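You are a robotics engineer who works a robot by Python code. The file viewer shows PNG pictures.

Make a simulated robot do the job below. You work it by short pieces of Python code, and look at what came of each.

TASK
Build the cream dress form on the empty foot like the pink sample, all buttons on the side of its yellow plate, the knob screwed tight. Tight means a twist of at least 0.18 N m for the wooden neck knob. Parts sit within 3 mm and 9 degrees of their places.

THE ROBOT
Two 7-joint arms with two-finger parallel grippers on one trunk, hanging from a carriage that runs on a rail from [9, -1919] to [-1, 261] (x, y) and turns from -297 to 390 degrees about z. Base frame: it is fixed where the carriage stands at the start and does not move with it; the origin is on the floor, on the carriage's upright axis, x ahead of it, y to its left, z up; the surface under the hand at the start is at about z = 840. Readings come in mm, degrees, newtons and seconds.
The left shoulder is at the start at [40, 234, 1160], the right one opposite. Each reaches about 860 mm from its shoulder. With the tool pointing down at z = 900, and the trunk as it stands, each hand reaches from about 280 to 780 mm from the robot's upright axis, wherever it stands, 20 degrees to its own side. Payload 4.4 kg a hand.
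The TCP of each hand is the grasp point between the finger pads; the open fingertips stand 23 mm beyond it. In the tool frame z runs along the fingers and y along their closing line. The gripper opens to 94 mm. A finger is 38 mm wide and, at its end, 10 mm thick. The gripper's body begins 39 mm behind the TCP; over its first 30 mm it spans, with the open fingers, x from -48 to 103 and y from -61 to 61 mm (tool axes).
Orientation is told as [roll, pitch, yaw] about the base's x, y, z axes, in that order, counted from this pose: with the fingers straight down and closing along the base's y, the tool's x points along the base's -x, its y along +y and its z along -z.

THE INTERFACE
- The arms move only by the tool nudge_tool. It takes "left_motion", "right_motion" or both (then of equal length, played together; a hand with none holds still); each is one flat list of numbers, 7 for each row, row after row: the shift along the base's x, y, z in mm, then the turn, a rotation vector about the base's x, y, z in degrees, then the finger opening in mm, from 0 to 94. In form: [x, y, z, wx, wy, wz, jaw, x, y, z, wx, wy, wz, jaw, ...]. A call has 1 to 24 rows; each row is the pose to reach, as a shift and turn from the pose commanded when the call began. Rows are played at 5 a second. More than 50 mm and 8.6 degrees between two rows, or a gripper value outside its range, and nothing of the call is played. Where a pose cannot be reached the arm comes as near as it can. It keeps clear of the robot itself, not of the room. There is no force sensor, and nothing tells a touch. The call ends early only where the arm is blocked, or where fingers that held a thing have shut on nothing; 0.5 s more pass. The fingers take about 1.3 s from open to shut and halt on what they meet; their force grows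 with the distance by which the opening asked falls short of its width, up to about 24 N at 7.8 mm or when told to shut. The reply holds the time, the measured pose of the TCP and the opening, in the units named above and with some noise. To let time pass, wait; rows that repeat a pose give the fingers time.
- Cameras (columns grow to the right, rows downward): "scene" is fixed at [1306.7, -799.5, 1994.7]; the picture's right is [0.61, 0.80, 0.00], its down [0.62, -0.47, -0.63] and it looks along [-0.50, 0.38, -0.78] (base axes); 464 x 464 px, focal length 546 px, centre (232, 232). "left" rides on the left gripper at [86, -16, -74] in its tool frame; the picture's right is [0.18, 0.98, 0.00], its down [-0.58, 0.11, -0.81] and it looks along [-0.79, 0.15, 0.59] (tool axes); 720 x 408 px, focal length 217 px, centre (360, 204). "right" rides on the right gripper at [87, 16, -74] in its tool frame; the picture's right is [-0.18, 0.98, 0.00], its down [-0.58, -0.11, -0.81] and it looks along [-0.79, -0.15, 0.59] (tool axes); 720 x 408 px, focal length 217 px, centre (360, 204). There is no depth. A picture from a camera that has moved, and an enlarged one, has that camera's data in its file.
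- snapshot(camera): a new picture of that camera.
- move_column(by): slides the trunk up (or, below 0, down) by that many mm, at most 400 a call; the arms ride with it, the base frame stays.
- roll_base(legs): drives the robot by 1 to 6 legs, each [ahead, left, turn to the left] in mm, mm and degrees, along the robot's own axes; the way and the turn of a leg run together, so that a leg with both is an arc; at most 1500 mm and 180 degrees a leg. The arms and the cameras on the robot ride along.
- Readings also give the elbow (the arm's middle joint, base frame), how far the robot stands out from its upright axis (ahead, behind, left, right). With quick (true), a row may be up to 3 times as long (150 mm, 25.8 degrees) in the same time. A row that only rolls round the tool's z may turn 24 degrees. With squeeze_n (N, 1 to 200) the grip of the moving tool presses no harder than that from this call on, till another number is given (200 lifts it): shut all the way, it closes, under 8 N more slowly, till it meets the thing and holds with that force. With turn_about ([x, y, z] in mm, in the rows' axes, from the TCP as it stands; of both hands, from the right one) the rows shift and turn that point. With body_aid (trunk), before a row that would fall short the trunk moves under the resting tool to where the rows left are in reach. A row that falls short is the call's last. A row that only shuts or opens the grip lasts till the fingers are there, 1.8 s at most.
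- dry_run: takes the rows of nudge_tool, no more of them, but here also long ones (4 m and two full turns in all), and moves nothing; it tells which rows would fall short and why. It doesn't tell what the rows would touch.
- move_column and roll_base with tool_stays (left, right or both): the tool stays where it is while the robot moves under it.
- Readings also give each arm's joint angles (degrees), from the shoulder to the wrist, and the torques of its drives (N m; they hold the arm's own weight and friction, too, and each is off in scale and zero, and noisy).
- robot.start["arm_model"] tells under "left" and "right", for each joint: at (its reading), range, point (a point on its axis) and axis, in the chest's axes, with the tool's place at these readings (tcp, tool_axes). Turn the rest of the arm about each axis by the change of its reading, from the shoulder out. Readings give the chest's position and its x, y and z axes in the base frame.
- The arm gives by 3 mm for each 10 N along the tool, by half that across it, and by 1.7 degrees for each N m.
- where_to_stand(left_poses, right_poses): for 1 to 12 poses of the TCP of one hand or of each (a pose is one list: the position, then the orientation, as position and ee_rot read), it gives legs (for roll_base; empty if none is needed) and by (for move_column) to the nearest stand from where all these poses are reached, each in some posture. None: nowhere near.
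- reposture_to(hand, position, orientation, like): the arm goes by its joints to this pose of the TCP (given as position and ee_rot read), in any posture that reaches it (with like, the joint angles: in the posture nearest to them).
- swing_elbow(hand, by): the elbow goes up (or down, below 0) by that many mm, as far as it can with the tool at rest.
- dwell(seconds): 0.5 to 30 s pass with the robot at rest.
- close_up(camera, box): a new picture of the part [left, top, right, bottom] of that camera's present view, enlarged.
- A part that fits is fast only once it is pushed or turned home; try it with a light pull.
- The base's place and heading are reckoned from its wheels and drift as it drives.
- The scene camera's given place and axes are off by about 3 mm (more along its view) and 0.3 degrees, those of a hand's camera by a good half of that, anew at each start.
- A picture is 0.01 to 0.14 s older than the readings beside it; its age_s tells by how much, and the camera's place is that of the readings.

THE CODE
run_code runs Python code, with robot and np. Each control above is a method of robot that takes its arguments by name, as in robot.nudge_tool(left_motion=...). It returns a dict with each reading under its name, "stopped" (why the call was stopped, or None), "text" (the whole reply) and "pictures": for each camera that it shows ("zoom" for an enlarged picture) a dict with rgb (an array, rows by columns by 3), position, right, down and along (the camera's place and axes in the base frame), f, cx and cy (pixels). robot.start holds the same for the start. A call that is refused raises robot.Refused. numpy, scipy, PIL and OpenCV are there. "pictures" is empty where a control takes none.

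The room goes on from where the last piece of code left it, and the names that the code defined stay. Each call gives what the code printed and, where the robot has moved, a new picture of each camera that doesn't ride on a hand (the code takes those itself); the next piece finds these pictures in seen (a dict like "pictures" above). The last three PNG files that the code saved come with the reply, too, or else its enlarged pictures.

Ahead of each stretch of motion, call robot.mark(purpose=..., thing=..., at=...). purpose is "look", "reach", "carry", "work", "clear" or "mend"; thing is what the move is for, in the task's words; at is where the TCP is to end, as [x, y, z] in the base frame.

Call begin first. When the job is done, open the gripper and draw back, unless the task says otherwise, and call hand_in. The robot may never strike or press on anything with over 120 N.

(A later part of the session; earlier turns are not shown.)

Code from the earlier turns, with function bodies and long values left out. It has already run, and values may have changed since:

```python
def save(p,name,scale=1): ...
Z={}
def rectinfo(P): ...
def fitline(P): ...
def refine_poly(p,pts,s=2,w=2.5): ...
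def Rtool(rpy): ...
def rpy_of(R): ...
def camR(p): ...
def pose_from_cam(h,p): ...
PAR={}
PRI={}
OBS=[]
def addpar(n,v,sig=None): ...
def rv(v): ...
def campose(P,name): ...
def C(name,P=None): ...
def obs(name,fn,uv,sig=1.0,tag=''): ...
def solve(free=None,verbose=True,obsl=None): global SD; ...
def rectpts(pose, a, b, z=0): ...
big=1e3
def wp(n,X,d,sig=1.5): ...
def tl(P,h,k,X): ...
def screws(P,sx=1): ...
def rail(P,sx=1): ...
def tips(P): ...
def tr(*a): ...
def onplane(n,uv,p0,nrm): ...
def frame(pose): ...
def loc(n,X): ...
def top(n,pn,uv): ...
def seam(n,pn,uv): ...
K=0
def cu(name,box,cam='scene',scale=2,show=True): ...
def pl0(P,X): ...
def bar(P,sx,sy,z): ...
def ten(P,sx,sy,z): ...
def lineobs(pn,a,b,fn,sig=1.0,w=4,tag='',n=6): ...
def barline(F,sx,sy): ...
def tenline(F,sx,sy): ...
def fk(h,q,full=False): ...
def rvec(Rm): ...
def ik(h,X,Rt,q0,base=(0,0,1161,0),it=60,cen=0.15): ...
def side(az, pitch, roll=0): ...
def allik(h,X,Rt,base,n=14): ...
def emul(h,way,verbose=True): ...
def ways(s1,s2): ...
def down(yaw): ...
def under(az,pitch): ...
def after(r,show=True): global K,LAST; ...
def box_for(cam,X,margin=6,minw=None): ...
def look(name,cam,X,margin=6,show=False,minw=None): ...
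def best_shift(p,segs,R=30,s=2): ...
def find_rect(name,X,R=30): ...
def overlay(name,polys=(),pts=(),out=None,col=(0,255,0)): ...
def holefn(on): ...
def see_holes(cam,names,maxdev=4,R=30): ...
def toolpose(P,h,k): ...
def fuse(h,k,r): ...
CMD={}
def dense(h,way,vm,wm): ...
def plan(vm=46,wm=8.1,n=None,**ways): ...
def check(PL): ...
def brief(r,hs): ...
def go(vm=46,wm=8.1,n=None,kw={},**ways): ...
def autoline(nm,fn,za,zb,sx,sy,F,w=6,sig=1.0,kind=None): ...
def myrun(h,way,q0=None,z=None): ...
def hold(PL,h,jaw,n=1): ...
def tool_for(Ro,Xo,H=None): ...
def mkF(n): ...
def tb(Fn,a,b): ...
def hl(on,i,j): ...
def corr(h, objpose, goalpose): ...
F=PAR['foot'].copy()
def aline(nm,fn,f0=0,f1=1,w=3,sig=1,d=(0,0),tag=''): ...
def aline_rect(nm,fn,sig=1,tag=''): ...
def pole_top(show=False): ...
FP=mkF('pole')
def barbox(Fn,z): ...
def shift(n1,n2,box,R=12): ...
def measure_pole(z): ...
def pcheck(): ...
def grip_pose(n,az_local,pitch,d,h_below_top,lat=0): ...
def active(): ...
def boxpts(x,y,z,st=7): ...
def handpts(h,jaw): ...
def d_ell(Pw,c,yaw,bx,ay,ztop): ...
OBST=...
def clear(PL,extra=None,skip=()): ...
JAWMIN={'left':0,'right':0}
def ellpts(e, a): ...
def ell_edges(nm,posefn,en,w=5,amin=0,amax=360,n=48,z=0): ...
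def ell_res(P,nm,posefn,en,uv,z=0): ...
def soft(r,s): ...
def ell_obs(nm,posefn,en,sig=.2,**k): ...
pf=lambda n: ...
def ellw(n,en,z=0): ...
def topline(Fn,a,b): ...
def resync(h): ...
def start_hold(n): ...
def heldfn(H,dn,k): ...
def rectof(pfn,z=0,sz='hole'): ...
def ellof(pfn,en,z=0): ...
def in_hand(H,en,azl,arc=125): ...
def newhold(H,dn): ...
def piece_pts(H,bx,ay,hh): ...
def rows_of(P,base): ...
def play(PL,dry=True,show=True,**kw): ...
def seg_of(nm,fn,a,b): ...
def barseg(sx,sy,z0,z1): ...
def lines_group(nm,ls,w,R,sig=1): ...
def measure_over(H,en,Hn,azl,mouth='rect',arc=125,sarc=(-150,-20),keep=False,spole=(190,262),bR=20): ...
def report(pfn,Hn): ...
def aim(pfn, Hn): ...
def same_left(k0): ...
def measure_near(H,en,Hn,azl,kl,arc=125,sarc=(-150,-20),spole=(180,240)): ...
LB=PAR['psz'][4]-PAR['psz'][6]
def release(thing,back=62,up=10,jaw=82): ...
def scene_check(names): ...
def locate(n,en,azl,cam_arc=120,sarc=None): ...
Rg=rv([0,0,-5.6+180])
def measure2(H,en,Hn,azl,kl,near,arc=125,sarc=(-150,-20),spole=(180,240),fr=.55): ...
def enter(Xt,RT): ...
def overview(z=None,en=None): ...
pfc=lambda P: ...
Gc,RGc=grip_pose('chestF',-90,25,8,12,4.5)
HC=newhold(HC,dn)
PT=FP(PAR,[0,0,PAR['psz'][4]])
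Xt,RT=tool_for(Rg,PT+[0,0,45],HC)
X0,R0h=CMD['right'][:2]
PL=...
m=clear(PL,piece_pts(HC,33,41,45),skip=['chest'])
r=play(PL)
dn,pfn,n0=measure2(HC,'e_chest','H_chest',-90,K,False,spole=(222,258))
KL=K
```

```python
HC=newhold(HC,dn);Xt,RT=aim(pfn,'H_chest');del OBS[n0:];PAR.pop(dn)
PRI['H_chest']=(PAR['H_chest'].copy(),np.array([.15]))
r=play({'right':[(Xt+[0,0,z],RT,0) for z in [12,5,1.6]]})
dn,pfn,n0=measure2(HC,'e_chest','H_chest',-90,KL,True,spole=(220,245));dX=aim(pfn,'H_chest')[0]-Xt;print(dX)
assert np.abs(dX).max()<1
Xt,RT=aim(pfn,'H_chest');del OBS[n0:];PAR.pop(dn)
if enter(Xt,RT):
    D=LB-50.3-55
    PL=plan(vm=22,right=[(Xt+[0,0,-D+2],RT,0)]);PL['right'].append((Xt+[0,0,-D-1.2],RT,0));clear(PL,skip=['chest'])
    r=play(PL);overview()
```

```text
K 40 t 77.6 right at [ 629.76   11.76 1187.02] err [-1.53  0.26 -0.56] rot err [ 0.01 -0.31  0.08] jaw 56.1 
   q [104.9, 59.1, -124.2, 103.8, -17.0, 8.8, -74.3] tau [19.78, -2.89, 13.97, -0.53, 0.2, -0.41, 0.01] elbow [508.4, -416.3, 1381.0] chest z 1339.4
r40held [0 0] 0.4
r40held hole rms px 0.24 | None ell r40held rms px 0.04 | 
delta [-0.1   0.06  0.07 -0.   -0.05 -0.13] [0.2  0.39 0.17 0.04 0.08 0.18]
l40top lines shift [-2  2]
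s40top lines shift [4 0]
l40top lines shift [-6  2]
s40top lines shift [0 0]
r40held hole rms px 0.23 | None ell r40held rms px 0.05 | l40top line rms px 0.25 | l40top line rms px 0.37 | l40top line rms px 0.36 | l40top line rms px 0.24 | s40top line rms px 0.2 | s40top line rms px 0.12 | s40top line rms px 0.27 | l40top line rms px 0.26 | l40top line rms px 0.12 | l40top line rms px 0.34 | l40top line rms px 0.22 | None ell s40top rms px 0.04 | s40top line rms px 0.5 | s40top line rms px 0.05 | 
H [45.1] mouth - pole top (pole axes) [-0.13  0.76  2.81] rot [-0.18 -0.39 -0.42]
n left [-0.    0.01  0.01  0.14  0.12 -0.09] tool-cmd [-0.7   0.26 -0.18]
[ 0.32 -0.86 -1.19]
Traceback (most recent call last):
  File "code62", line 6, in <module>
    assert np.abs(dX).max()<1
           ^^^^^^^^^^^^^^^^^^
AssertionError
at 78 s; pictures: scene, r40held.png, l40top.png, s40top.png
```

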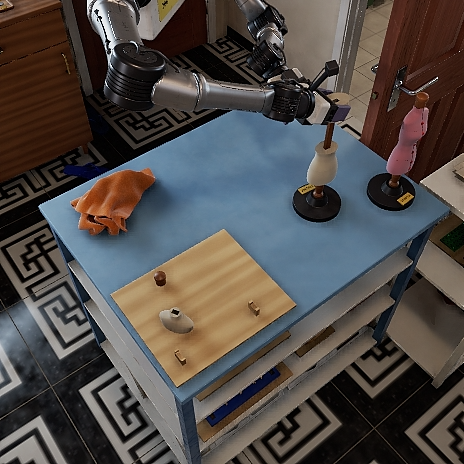

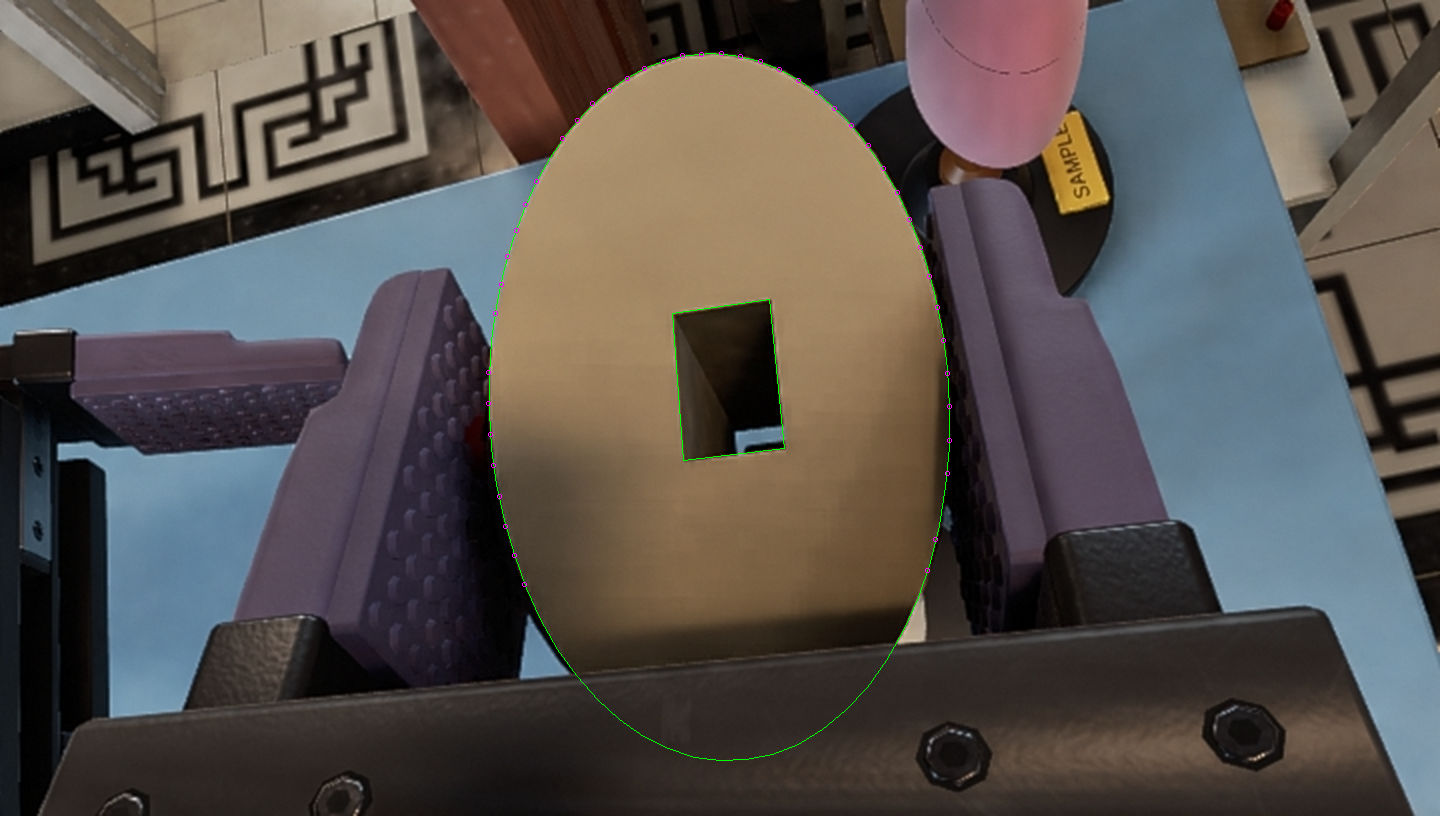

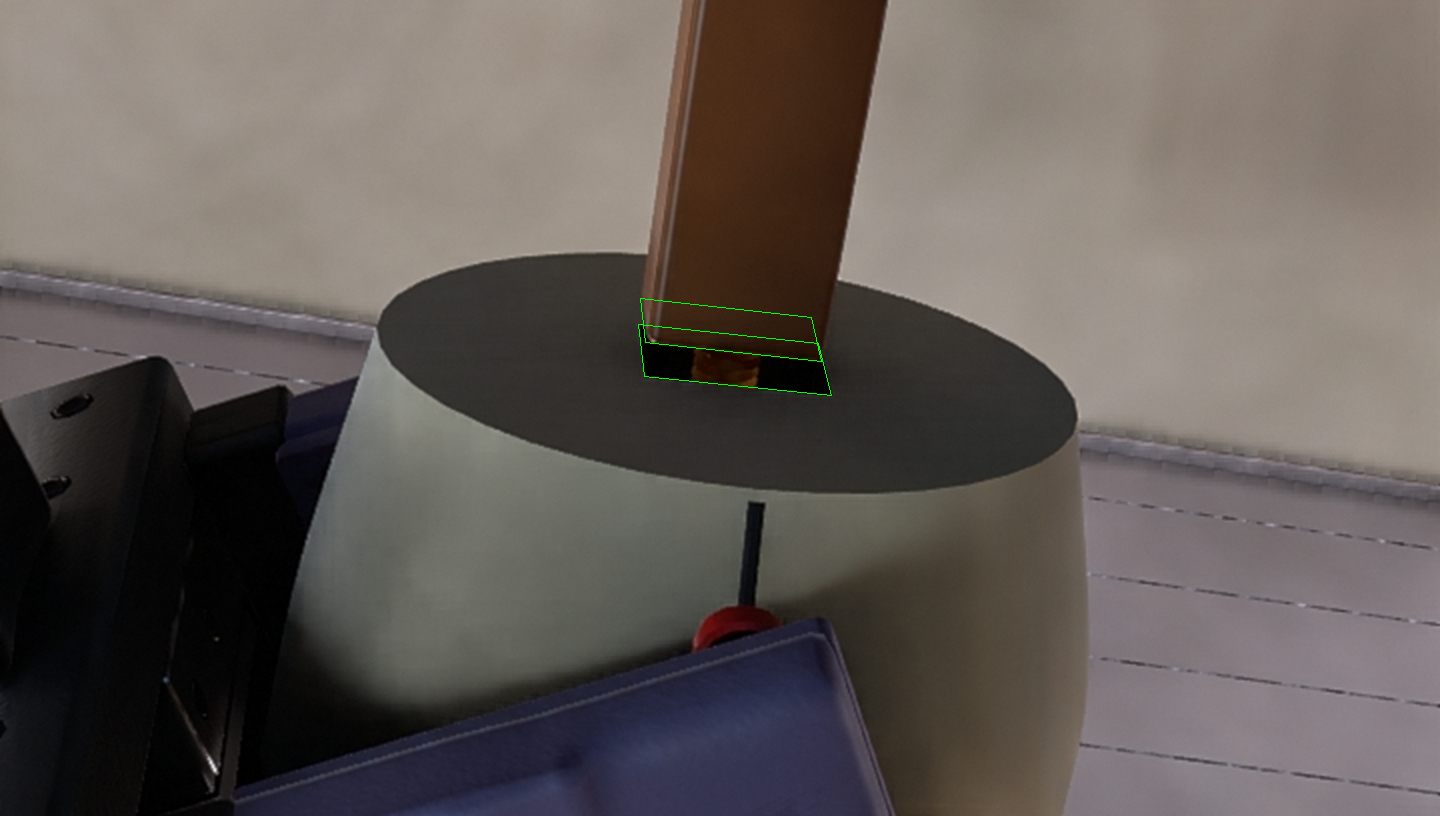

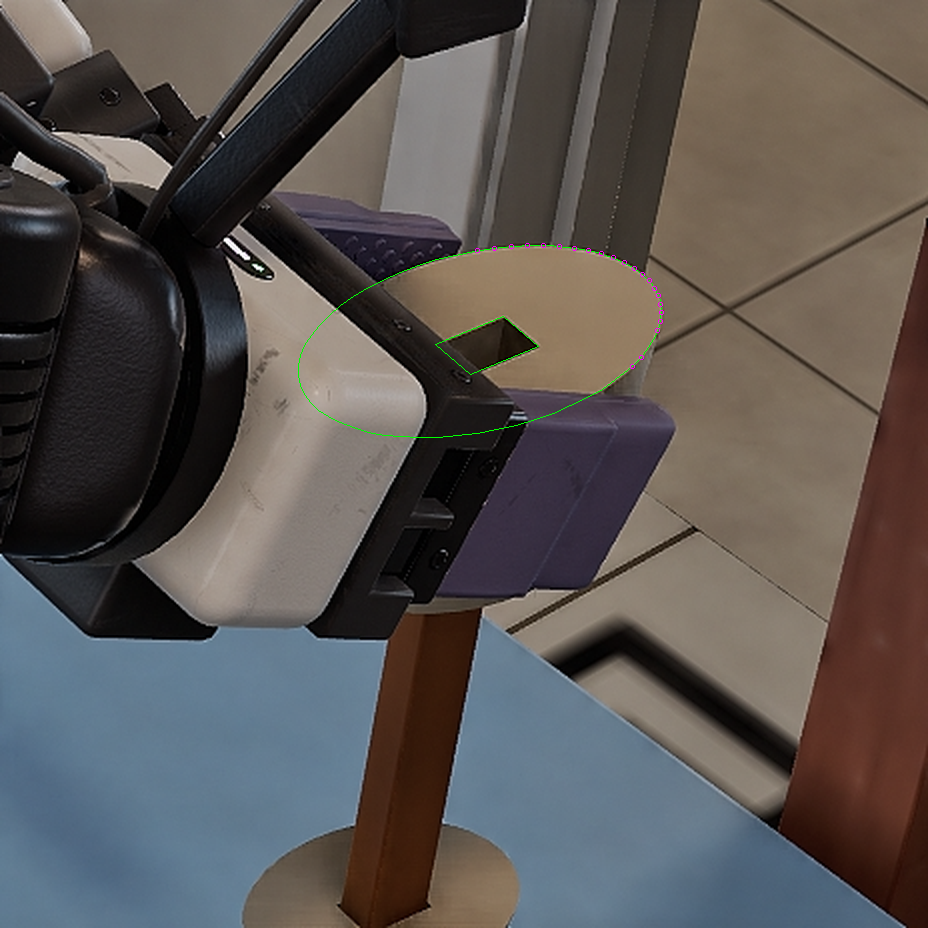

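```python
Xt,RT=aim(pfn,'H_chest');del OBS[n0:];PAR.pop(dn)
if enter(Xt,RT):
    D=LB-50.3-55
    PL=plan(vm=22,right=[(Xt+[0,0,-D+2],RT,0)]);PL['right'].append((Xt+[0,0,-D-1.2],RT,0));clear(PL,skip=['chest'])
    r=play(PL);overview()
```

```text
K 41 t 78.5 right at [ 630.61   11.06 1180.17] err [-1.01  0.42 -1.61] rot err [ 0.27 -0.28 -0.08] jaw 56.1 
   q [102.9, 59.6, -122.5, 103.4, -16.9, 9.1, -75.1] tau [19.54, -2.97, 13.95, -0.71, 0.17, -0.2, 0.06] elbow [506.3, -415.6, 1371.2] chest z 1339.4
torque change [-0.24 -0.08 -0.02 -0.18 -0.03  0.21  0.05]
rows 7 clearances {('right', 'pole'): (17, 0), ('right', 'waist'): (5, 6), 'hands': (33, 6)}
K 42 t 80.2 right at [ 629.13   10.07 1086.84] err [-2.48 -0.57 -1.02] rot err [ 0.11 -0.35 -0.11] jaw 56.1 
   q [79.4, 58.8, -105.8, 97.5, -18.2, 8.9, -85.0] tau [19.71, 0.72, 13.13, 1.54, 0.16, -0.2, 0.06] elbow [508.9, -413.7, 1291.0] chest z 1339.4
at 80 s; pictures: scene, l41top.png, s42.png
```

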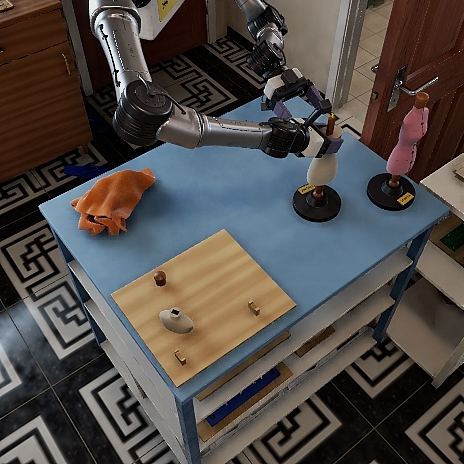

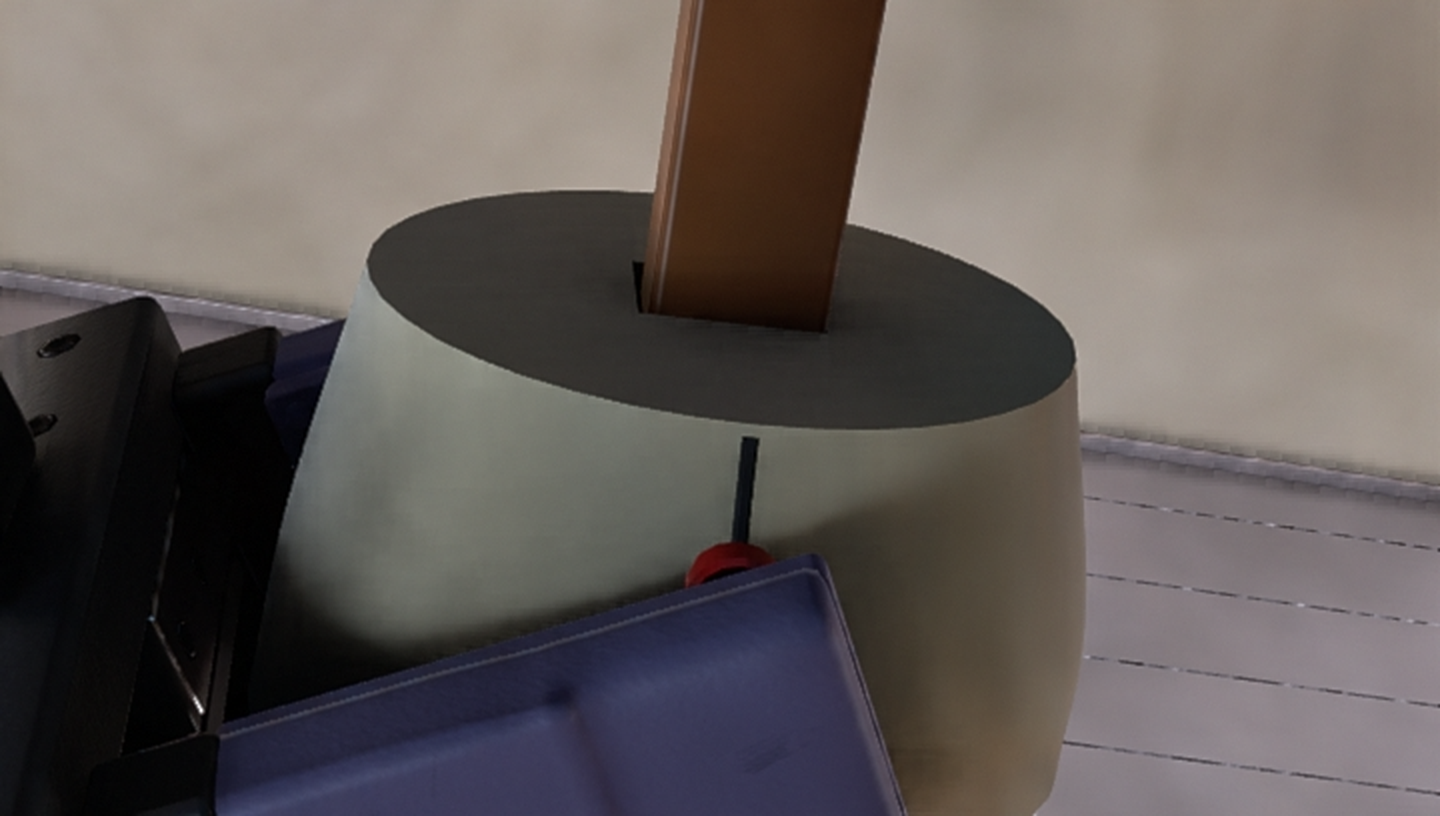

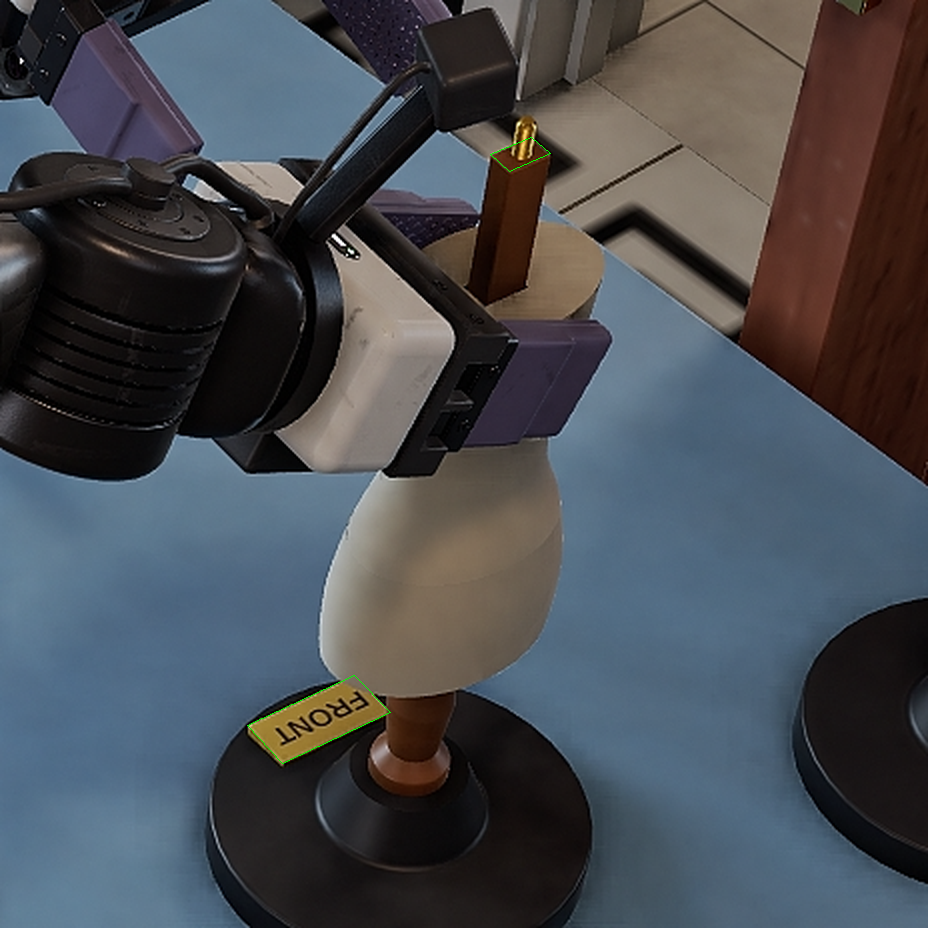

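```python
scene_check(['sh'])
addpar('shF',PAR['sh']+[0,0,0,180,0,0],[big]*4+[.02]*2);addpar('e_sh',[13.5,13.5,14,0],[2,2,2,1])
pfs=lambda P:frame(P['sh']+[0,0,0,180,0,0])
for w in (8,4,3):
    n0=len(OBS);uv=ell_obs('right20_sh',pfs,'e_sh',w=w);ell_obs('b',pfs,'e_sh',sig=.3,w=min(w,3),n=24);ell_obs('Rten',pfs,'e_sh',w=w,n=24);solve(['e_sh',('n','right',20)],w==3,OBS[n0:]+[o for o in OBS if o[0] in('right20_sh','right20_waist')])
    if w!=3: del OBS[n0:]
print(PAR['e_sh']);overlay('right20_sh',[ellof(pfs,'e_sh')],uv)
OBST['chest']=(F-[4.5,-.5,0,0,0,0],-6,29,41,1101);JAWMIN['right']=0
r=release('chest piece of the cream dress form',back=60,up=4,jaw=80)
Gs,RGs=grip_pose('shF',-90,90,0,-9,0.0)
ws=rvec(RGs@RT.T)
PL=plan(right=[([626,-95,1093],rv(ws*.05)@RT,80),([705,-440,1015],rv(ws*.85)@RT,66),(Gs+[0,0,40],RGs,60)]);m=clear(PL);print(check(PL));q=myrun('right',PL['right'])
```

```text
sh scene shift px [0.02 0.07] 0.4
None ell right20_sh rms px 0.05 | None ell b rms px 0.08 | None ell Rten rms px 0.1 | right20_waist waist rms px 0.17 | right20_sh sh rms px 0.33 | 
[13.03 13.05 13.99  0.04]
K 43 t 81.9 right at [ 624.08  -48.28 1091.56] err [-1.68  0.79 -0.3 ] rot err [ 0.23 -0.4   0.43] jaw 80.6 
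   q [77.1, 67.4, -103.4, 101.8, -19.4, 13.3, -87.2] tau [17.59, 1.57, 13.0, 1.37, 0.31, 0.03, -0.01] elbow [485.4, -464.5, 1293.0] chest z 1339.4
rows 13 clearances {('right', 'waist'): (42, 0), ('right', 'chest'): (27, 0), ('right', 'sh'): (26, 12), 'hands': (29, 0)}
every row is in reach
   [ 631. -159. 1090.] [ 100.   79. -127.  107.  -46.   18.  -53.] m 20 e 0 elb [ 441. -526. 1337.] wr [ 605. -286. 1187.]
   [ 661. -288. 1067.] [  97.   89. -120.  100.  -71.   38.  -26.] m 27 e 0 elb [ 398. -566. 1328.] wr [ 630. -375. 1200.]
   [ 697. -408. 1028.] [  85.   87. -111.   83.  -76.   52.  -19.] m 36 e 0 elb [ 404. -561. 1324.] wr [ 677. -447. 1184.]
   [ 719. -501.  963.] [  70.   79. -107.   60.  -72.   56.  -22.] m 40 e 0 elb [ 438. -525. 1296.] wr [ 717. -505. 1125.]
   [ 721. -512.  952.] [  67.   77. -105.   56.  -71.   56.  -24.] m 42 e 0 elb [ 443. -517. 1286.] wr [ 721. -512. 1114.]
at 82 s; pictures: scene, right20_sh.png
```

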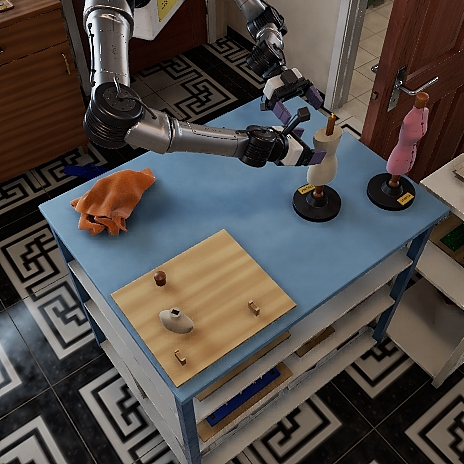

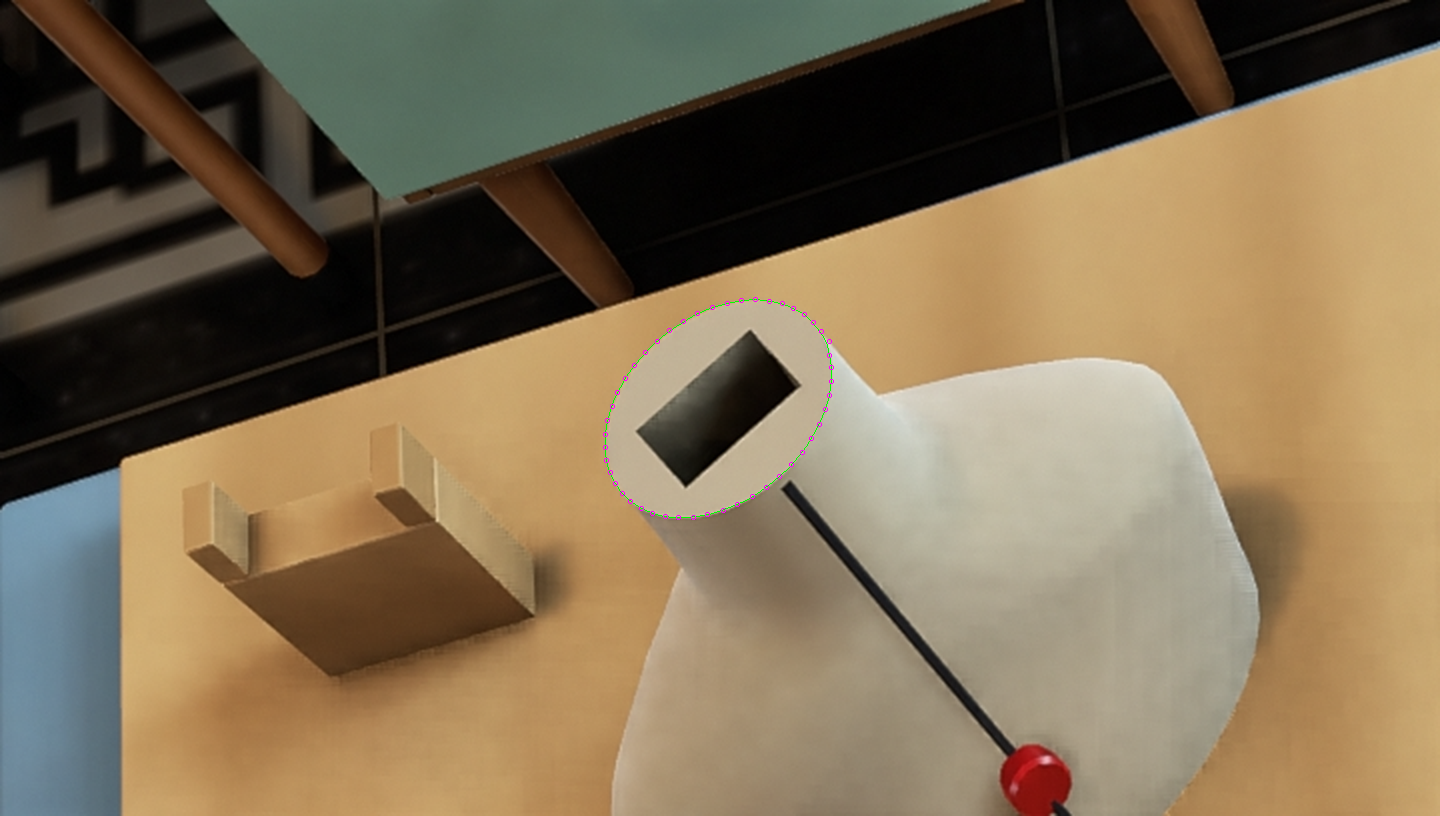

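```python
robot.mark(purpose='reach',thing='shoulder piece of the cream dress form',at=[float(v) for v in Gs])
r=play(PL)
overview(PAR['psz'][6]+150.4,'e_chest')
n0=locate('shF','e_sh',-90,180)
```

```text
K 44 t 85.0 right at [ 721.38 -512.25  951.16] err [ 0.   -0.48 -0.48] rot err [0.09 0.22 0.27] jaw 61.4 
   q [77.8, 74.8, -122.7, 54.8, -63.1, 53.0, -26.3] tau [11.49, 2.33, 7.86, -2.54, 0.1, -0.08, 0.03] elbow [454.5, -507.5, 1299.0] chest z 1341.6
r44shF [-2 22] 2.4
s44shF [0 0] 8.2
r44shF hole rms px 0.48 | None z rms px 0.03 | None ell r44shF rms px 0.07 | 
[ 719.97 -512.14  902.61  120.64    0.     -0.  ] tool-cmd [ 0.   -0.48 -0.38] [ 0.    0.01 -0.    0.   -0.    0.11]
at 85 s; pictures: scene, s44.png, r44shF.png, s44shF.png
```

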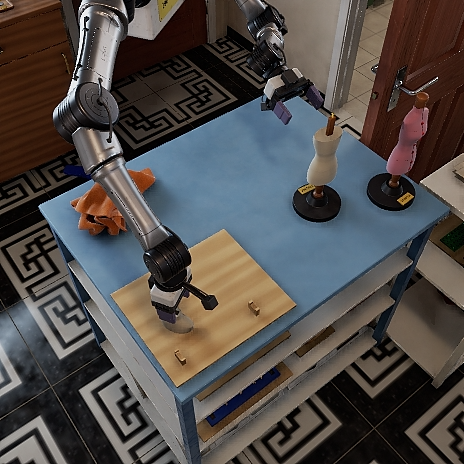

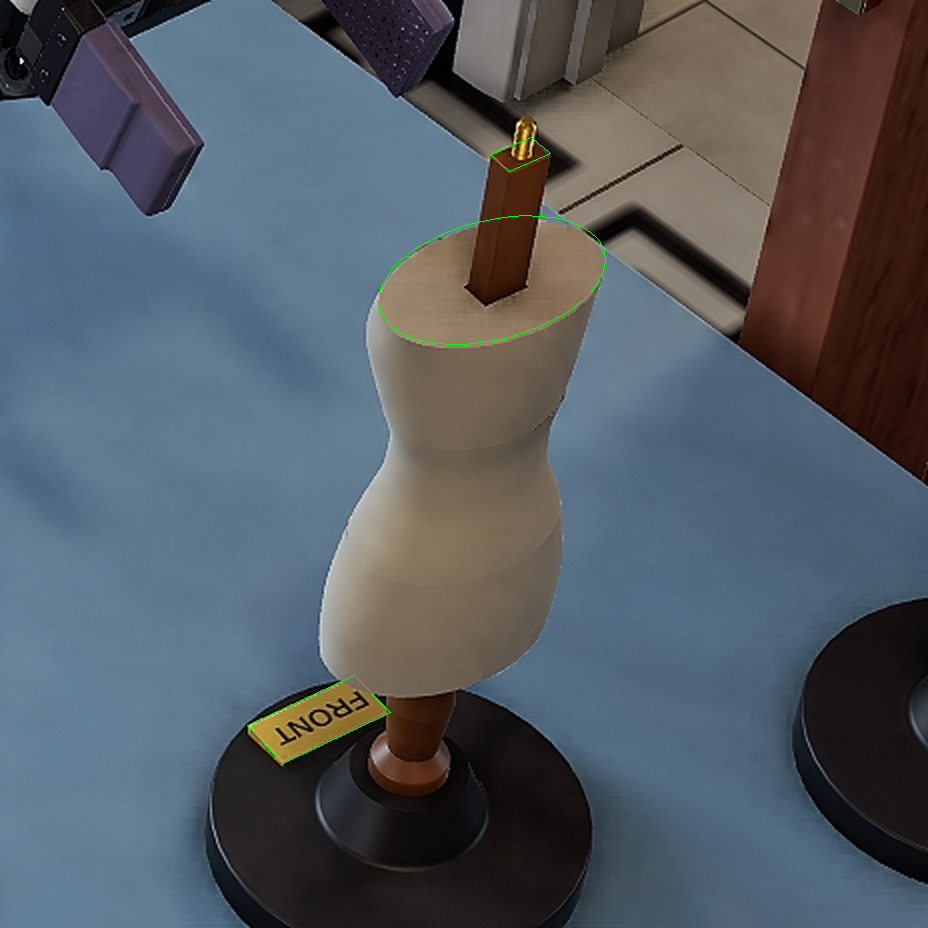

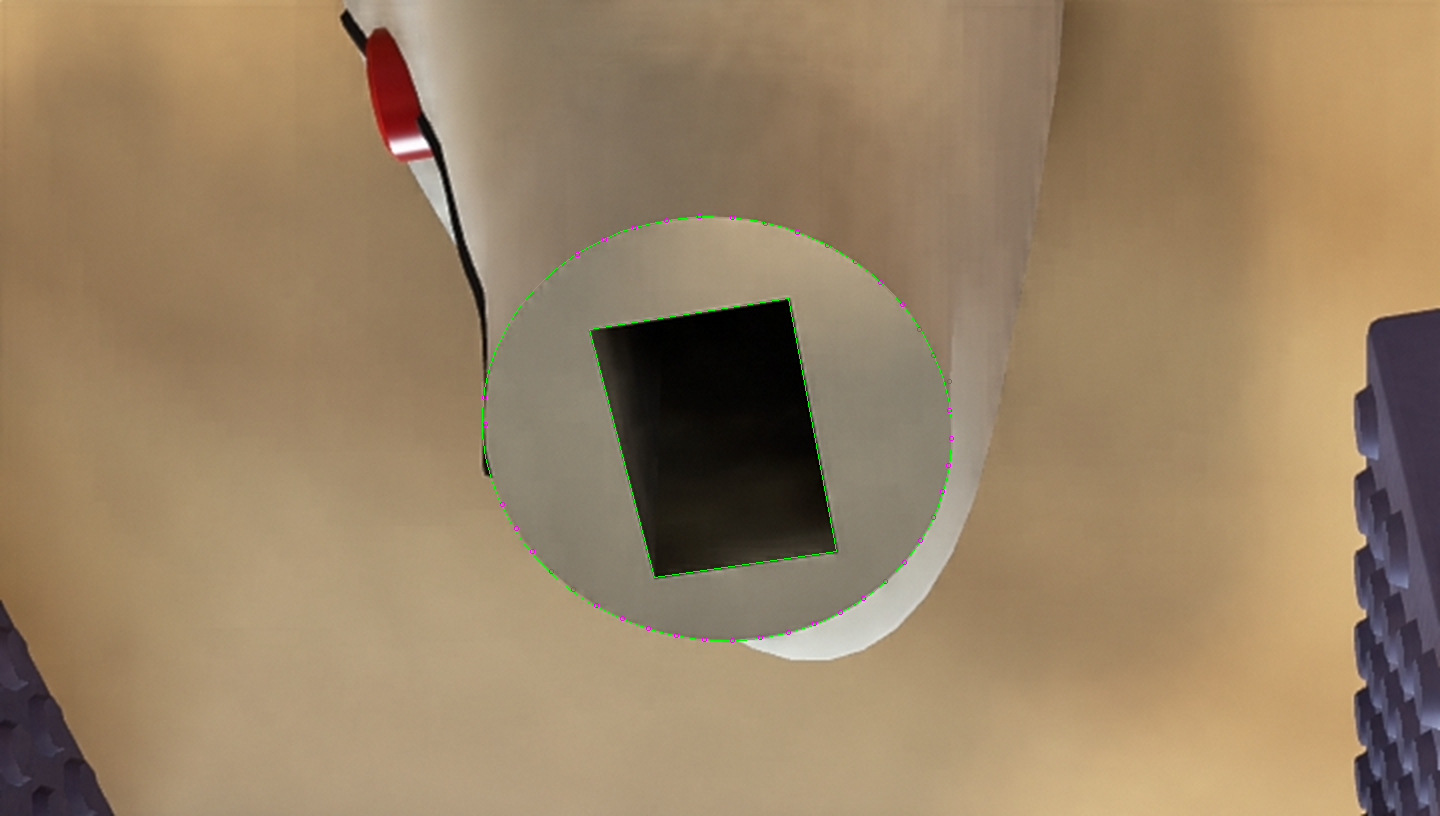

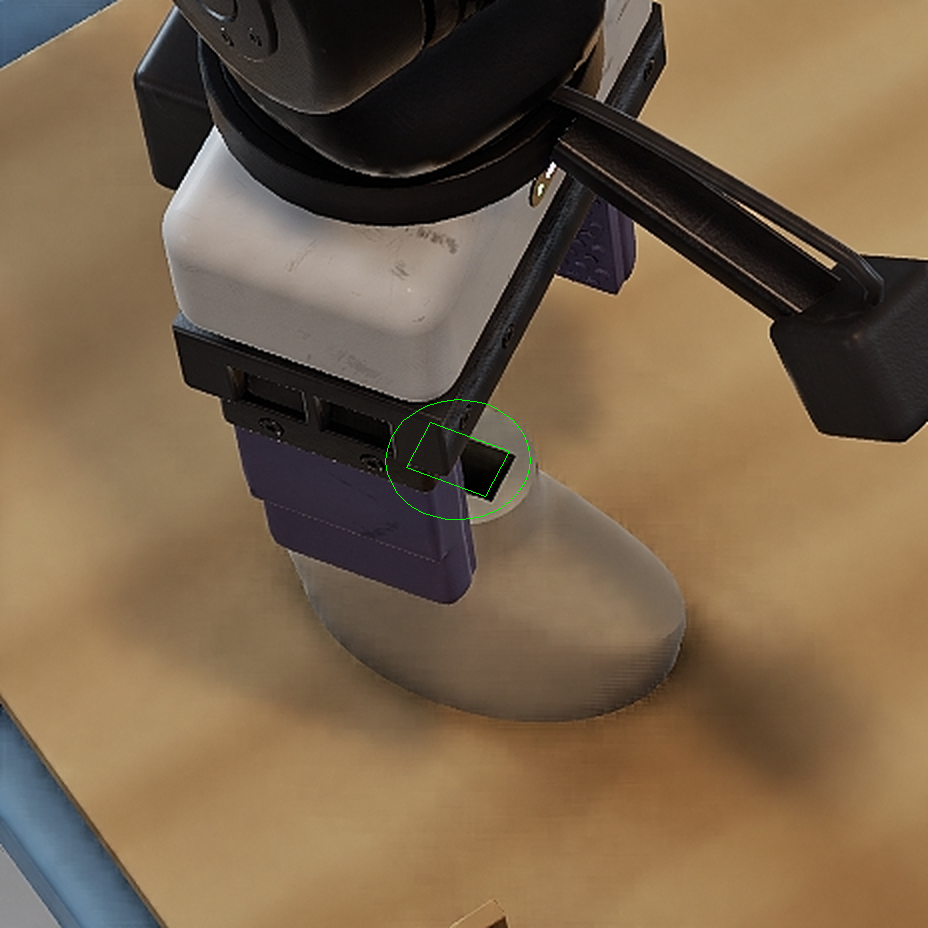

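```python
obs(None,lambda P:P['shF'][:4]-P['sh'][:4]-[0,0,0,180],[0],.01,'same');solve(active(),False);print(PAR['e_sh'],PAR['shF'],PAR['pole'],PAR[('n','right',K)])
seam('shF','r44shF',[(486,472),(485,380),(482,298),(460,235),(440,155),(423,120),(345,17)])
resync('right')
Gs,RGs=grip_pose('shF',-90,90,0,-9,0.0)
PL=plan(vm=20,right=[(Gs,RGs,48)]);clear(PL,skip=['sh'])
hold(PL,'right',48);hold(PL,'right',0);r=play(PL)
HS=start_hold('shF');dn,pfn,n0=in_hand(HS,'e_sh',-90,180);print(PAR[dn]);del OBS[n0:]
save(Z[f'right{K}'],'r.png',2)
```

```text
[12.98 13.04 13.98  0.04] [ 721.29 -511.78  902.6   120.77    0.     -0.  ] [636.48  18.08 854.3   -5.35   0.08  -0.04] [ 0.    0.    0.02  0.84  0.24 -0.04]
shF seam 
[[ 13.44  14.05  14.77  16.64  18.64  20.13  26.93]
 [ -0.84  -9.56 -17.9  -25.05 -34.58 -39.14 -54.23]]
rows 2 clearances {('right', 'rest2'): (42, 1)}
K 45 t 87.1 right at [ 719.8  -510.57  912.32] err [-1.49  1.21  0.72] rot err [-0.17 -0.27 -0.13] jaw 26.6 
   q [69.9, 70.8, -121.4, 49.6, -57.2, 48.7, -29.2] tau [12.6, 5.1, 6.16, -2.79, 0.11, -0.01, 0.0] elbow [462.6, -487.9, 1274.7] chest z 1341.6
r45held [-36  10] 2.9
r45held hole rms px 0.5 | None ell r45held rms px 0.06 | 
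delta [-0.31 -0.23 -0.11  1.56 -0.53  0.8 ] [0.2  0.22 0.12 0.05 0.22 0.22]
[-0.31 -0.23 -0.11  1.56 -0.53  0.8 ]
at 87 s; pictures: scene, r45held.png, r.png
```

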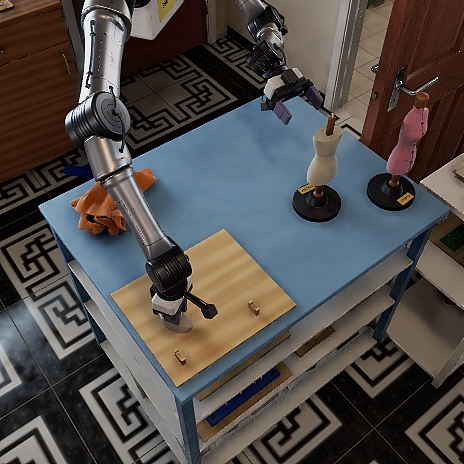

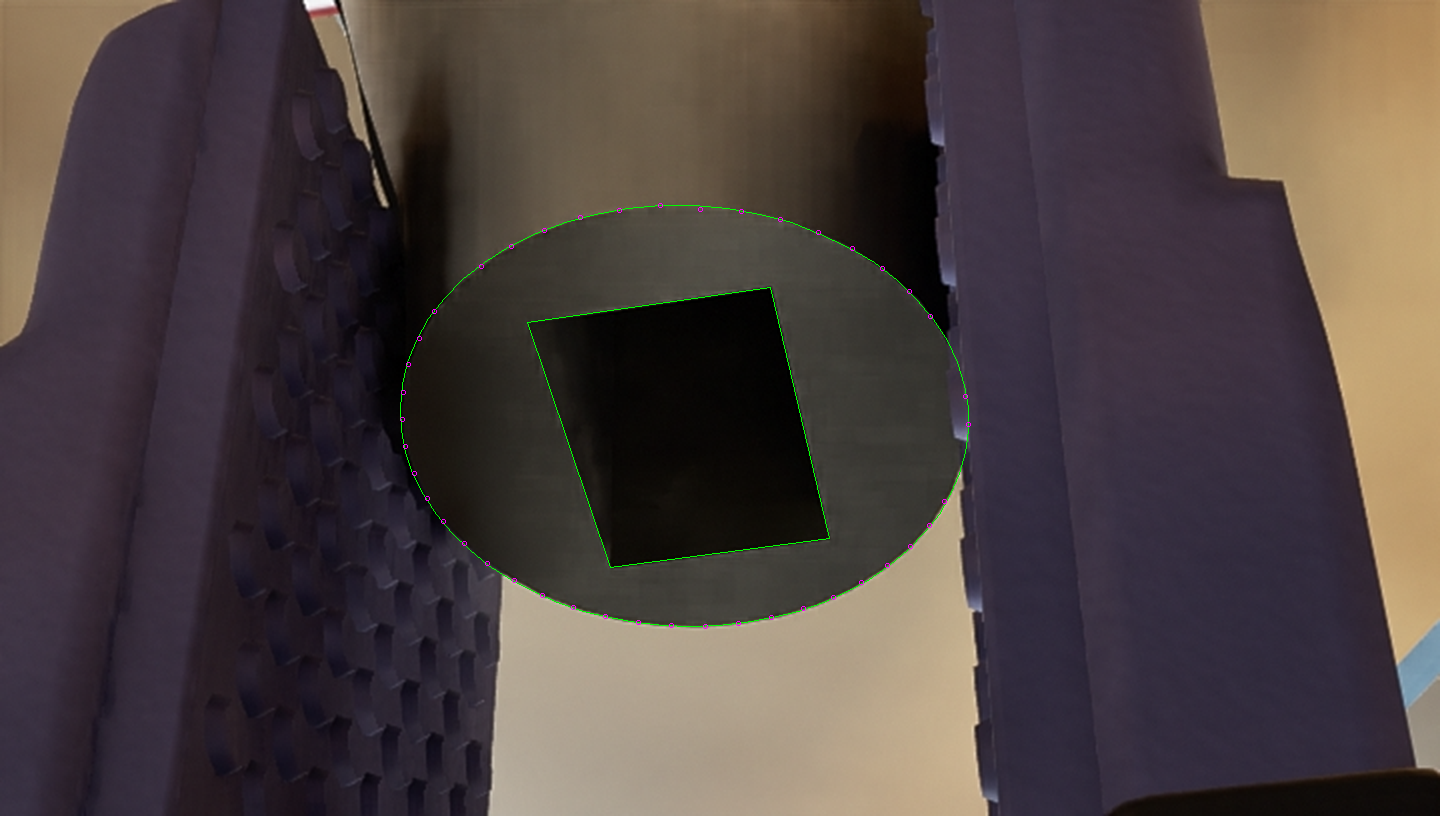

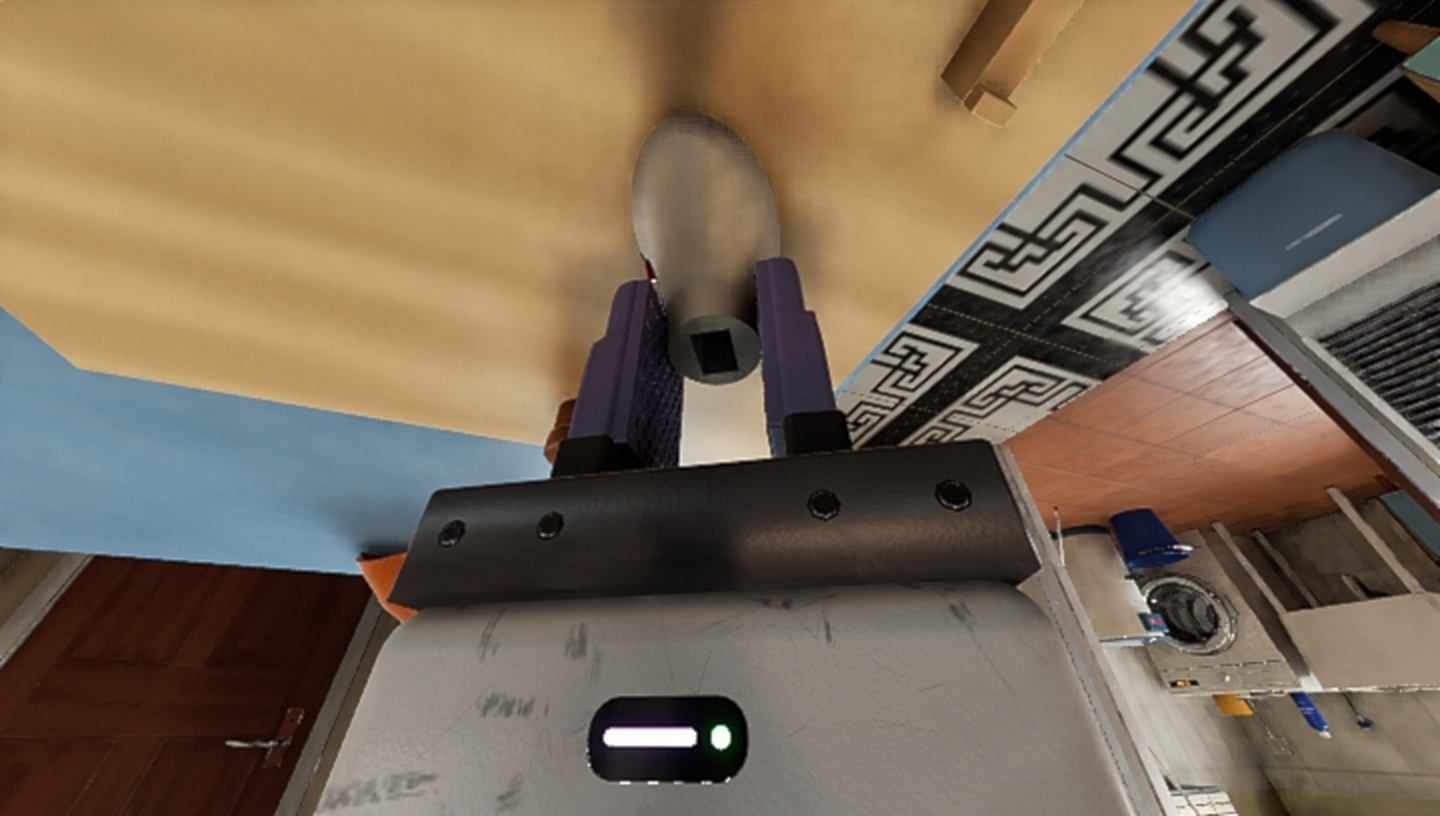

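```python
HS=newhold(HS,dn);PAR.pop(dn);print(HS[1],rvec(CMD['right'][1]@HS[0]@rv([0,0,-120.8])))
addpar('H_sh',[55.3],1.5);PT=FP(PAR,[0,0,PAR['psz'][4]])
Xt,RT=tool_for(Rg,PT+[0,0,55.3],HS);JAWMIN['right']=26;X0,R0h=CMD['right'][:2];ws=rvec(RT@R0h.T)
PL=plan(right=[(X0+[-2,6,45],R0h,0),([672,-230,1190],rv(ws*.7)@R0h),(Xt+[10,-80,40],RT),(Xt+[2,-28,40],RT),(Xt+[0,0,21],RT)])
m=clear(PL,piece_pts(HS,27,45,55.3),skip=['sh']);assert m>=10
print(check({'right':PL['right']+[(Xt+[0,0,-52],RT,0)]}))
robot.mark(purpose='carry',thing='shoulder piece of the cream dress form',at=[float(v) for v in Xt-[0,0,50.6]])
r=play(PL);same_left(KL)
dn,pfn,n0=in_hand(HS,'e_sh',-90,180)
look(f'l{K}top','left',[PT+[0,0,8]]);look(f's{K}top','scene',[PT+[0,0,50]])
for n in 'ls': overlay(f'{n}{K}top',[ellof(pfn,'e_chest',-55.3),rectof(pfn,-55.3)(PAR),rectof(pfn)(PAR),barbox(FP,PAR['psz'][4])])
```

```text
[1.17 0.19 8.93] [ 0.53  0.12 -0.  ]
rows 17 clearances {('right', 'pole'): (11, 16), ('right', 'table'): (18, 0)}
every row is in reach
K 46 t 91.0 right at [ 634.57   16.16 1236.65] err [-1.32 -0.4  -0.27] rot err [-0.12 -0.14  0.02] jaw 26.5 
   q [106.0, 39.6, -105.9, 85.5, -77.9, 85.7, -7.5] tau [25.1, -1.93, 13.49, -1.06, 0.12, 0.04, 0.0] elbow [530.3, -289.5, 1418.4] chest z 1341.4
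r46held [ -8 -22] 3.2
r46held hole rms px 0.59 | None ell r46held rms px 0.1 | 
delta [-0.14  1.39 -0.09  0.27 -0.32 -1.14] [0.21 0.24 0.12 0.05 0.24 0.24]
at 91 s; pictures: scene, r46held.png, l46top.png, s46top.png
```

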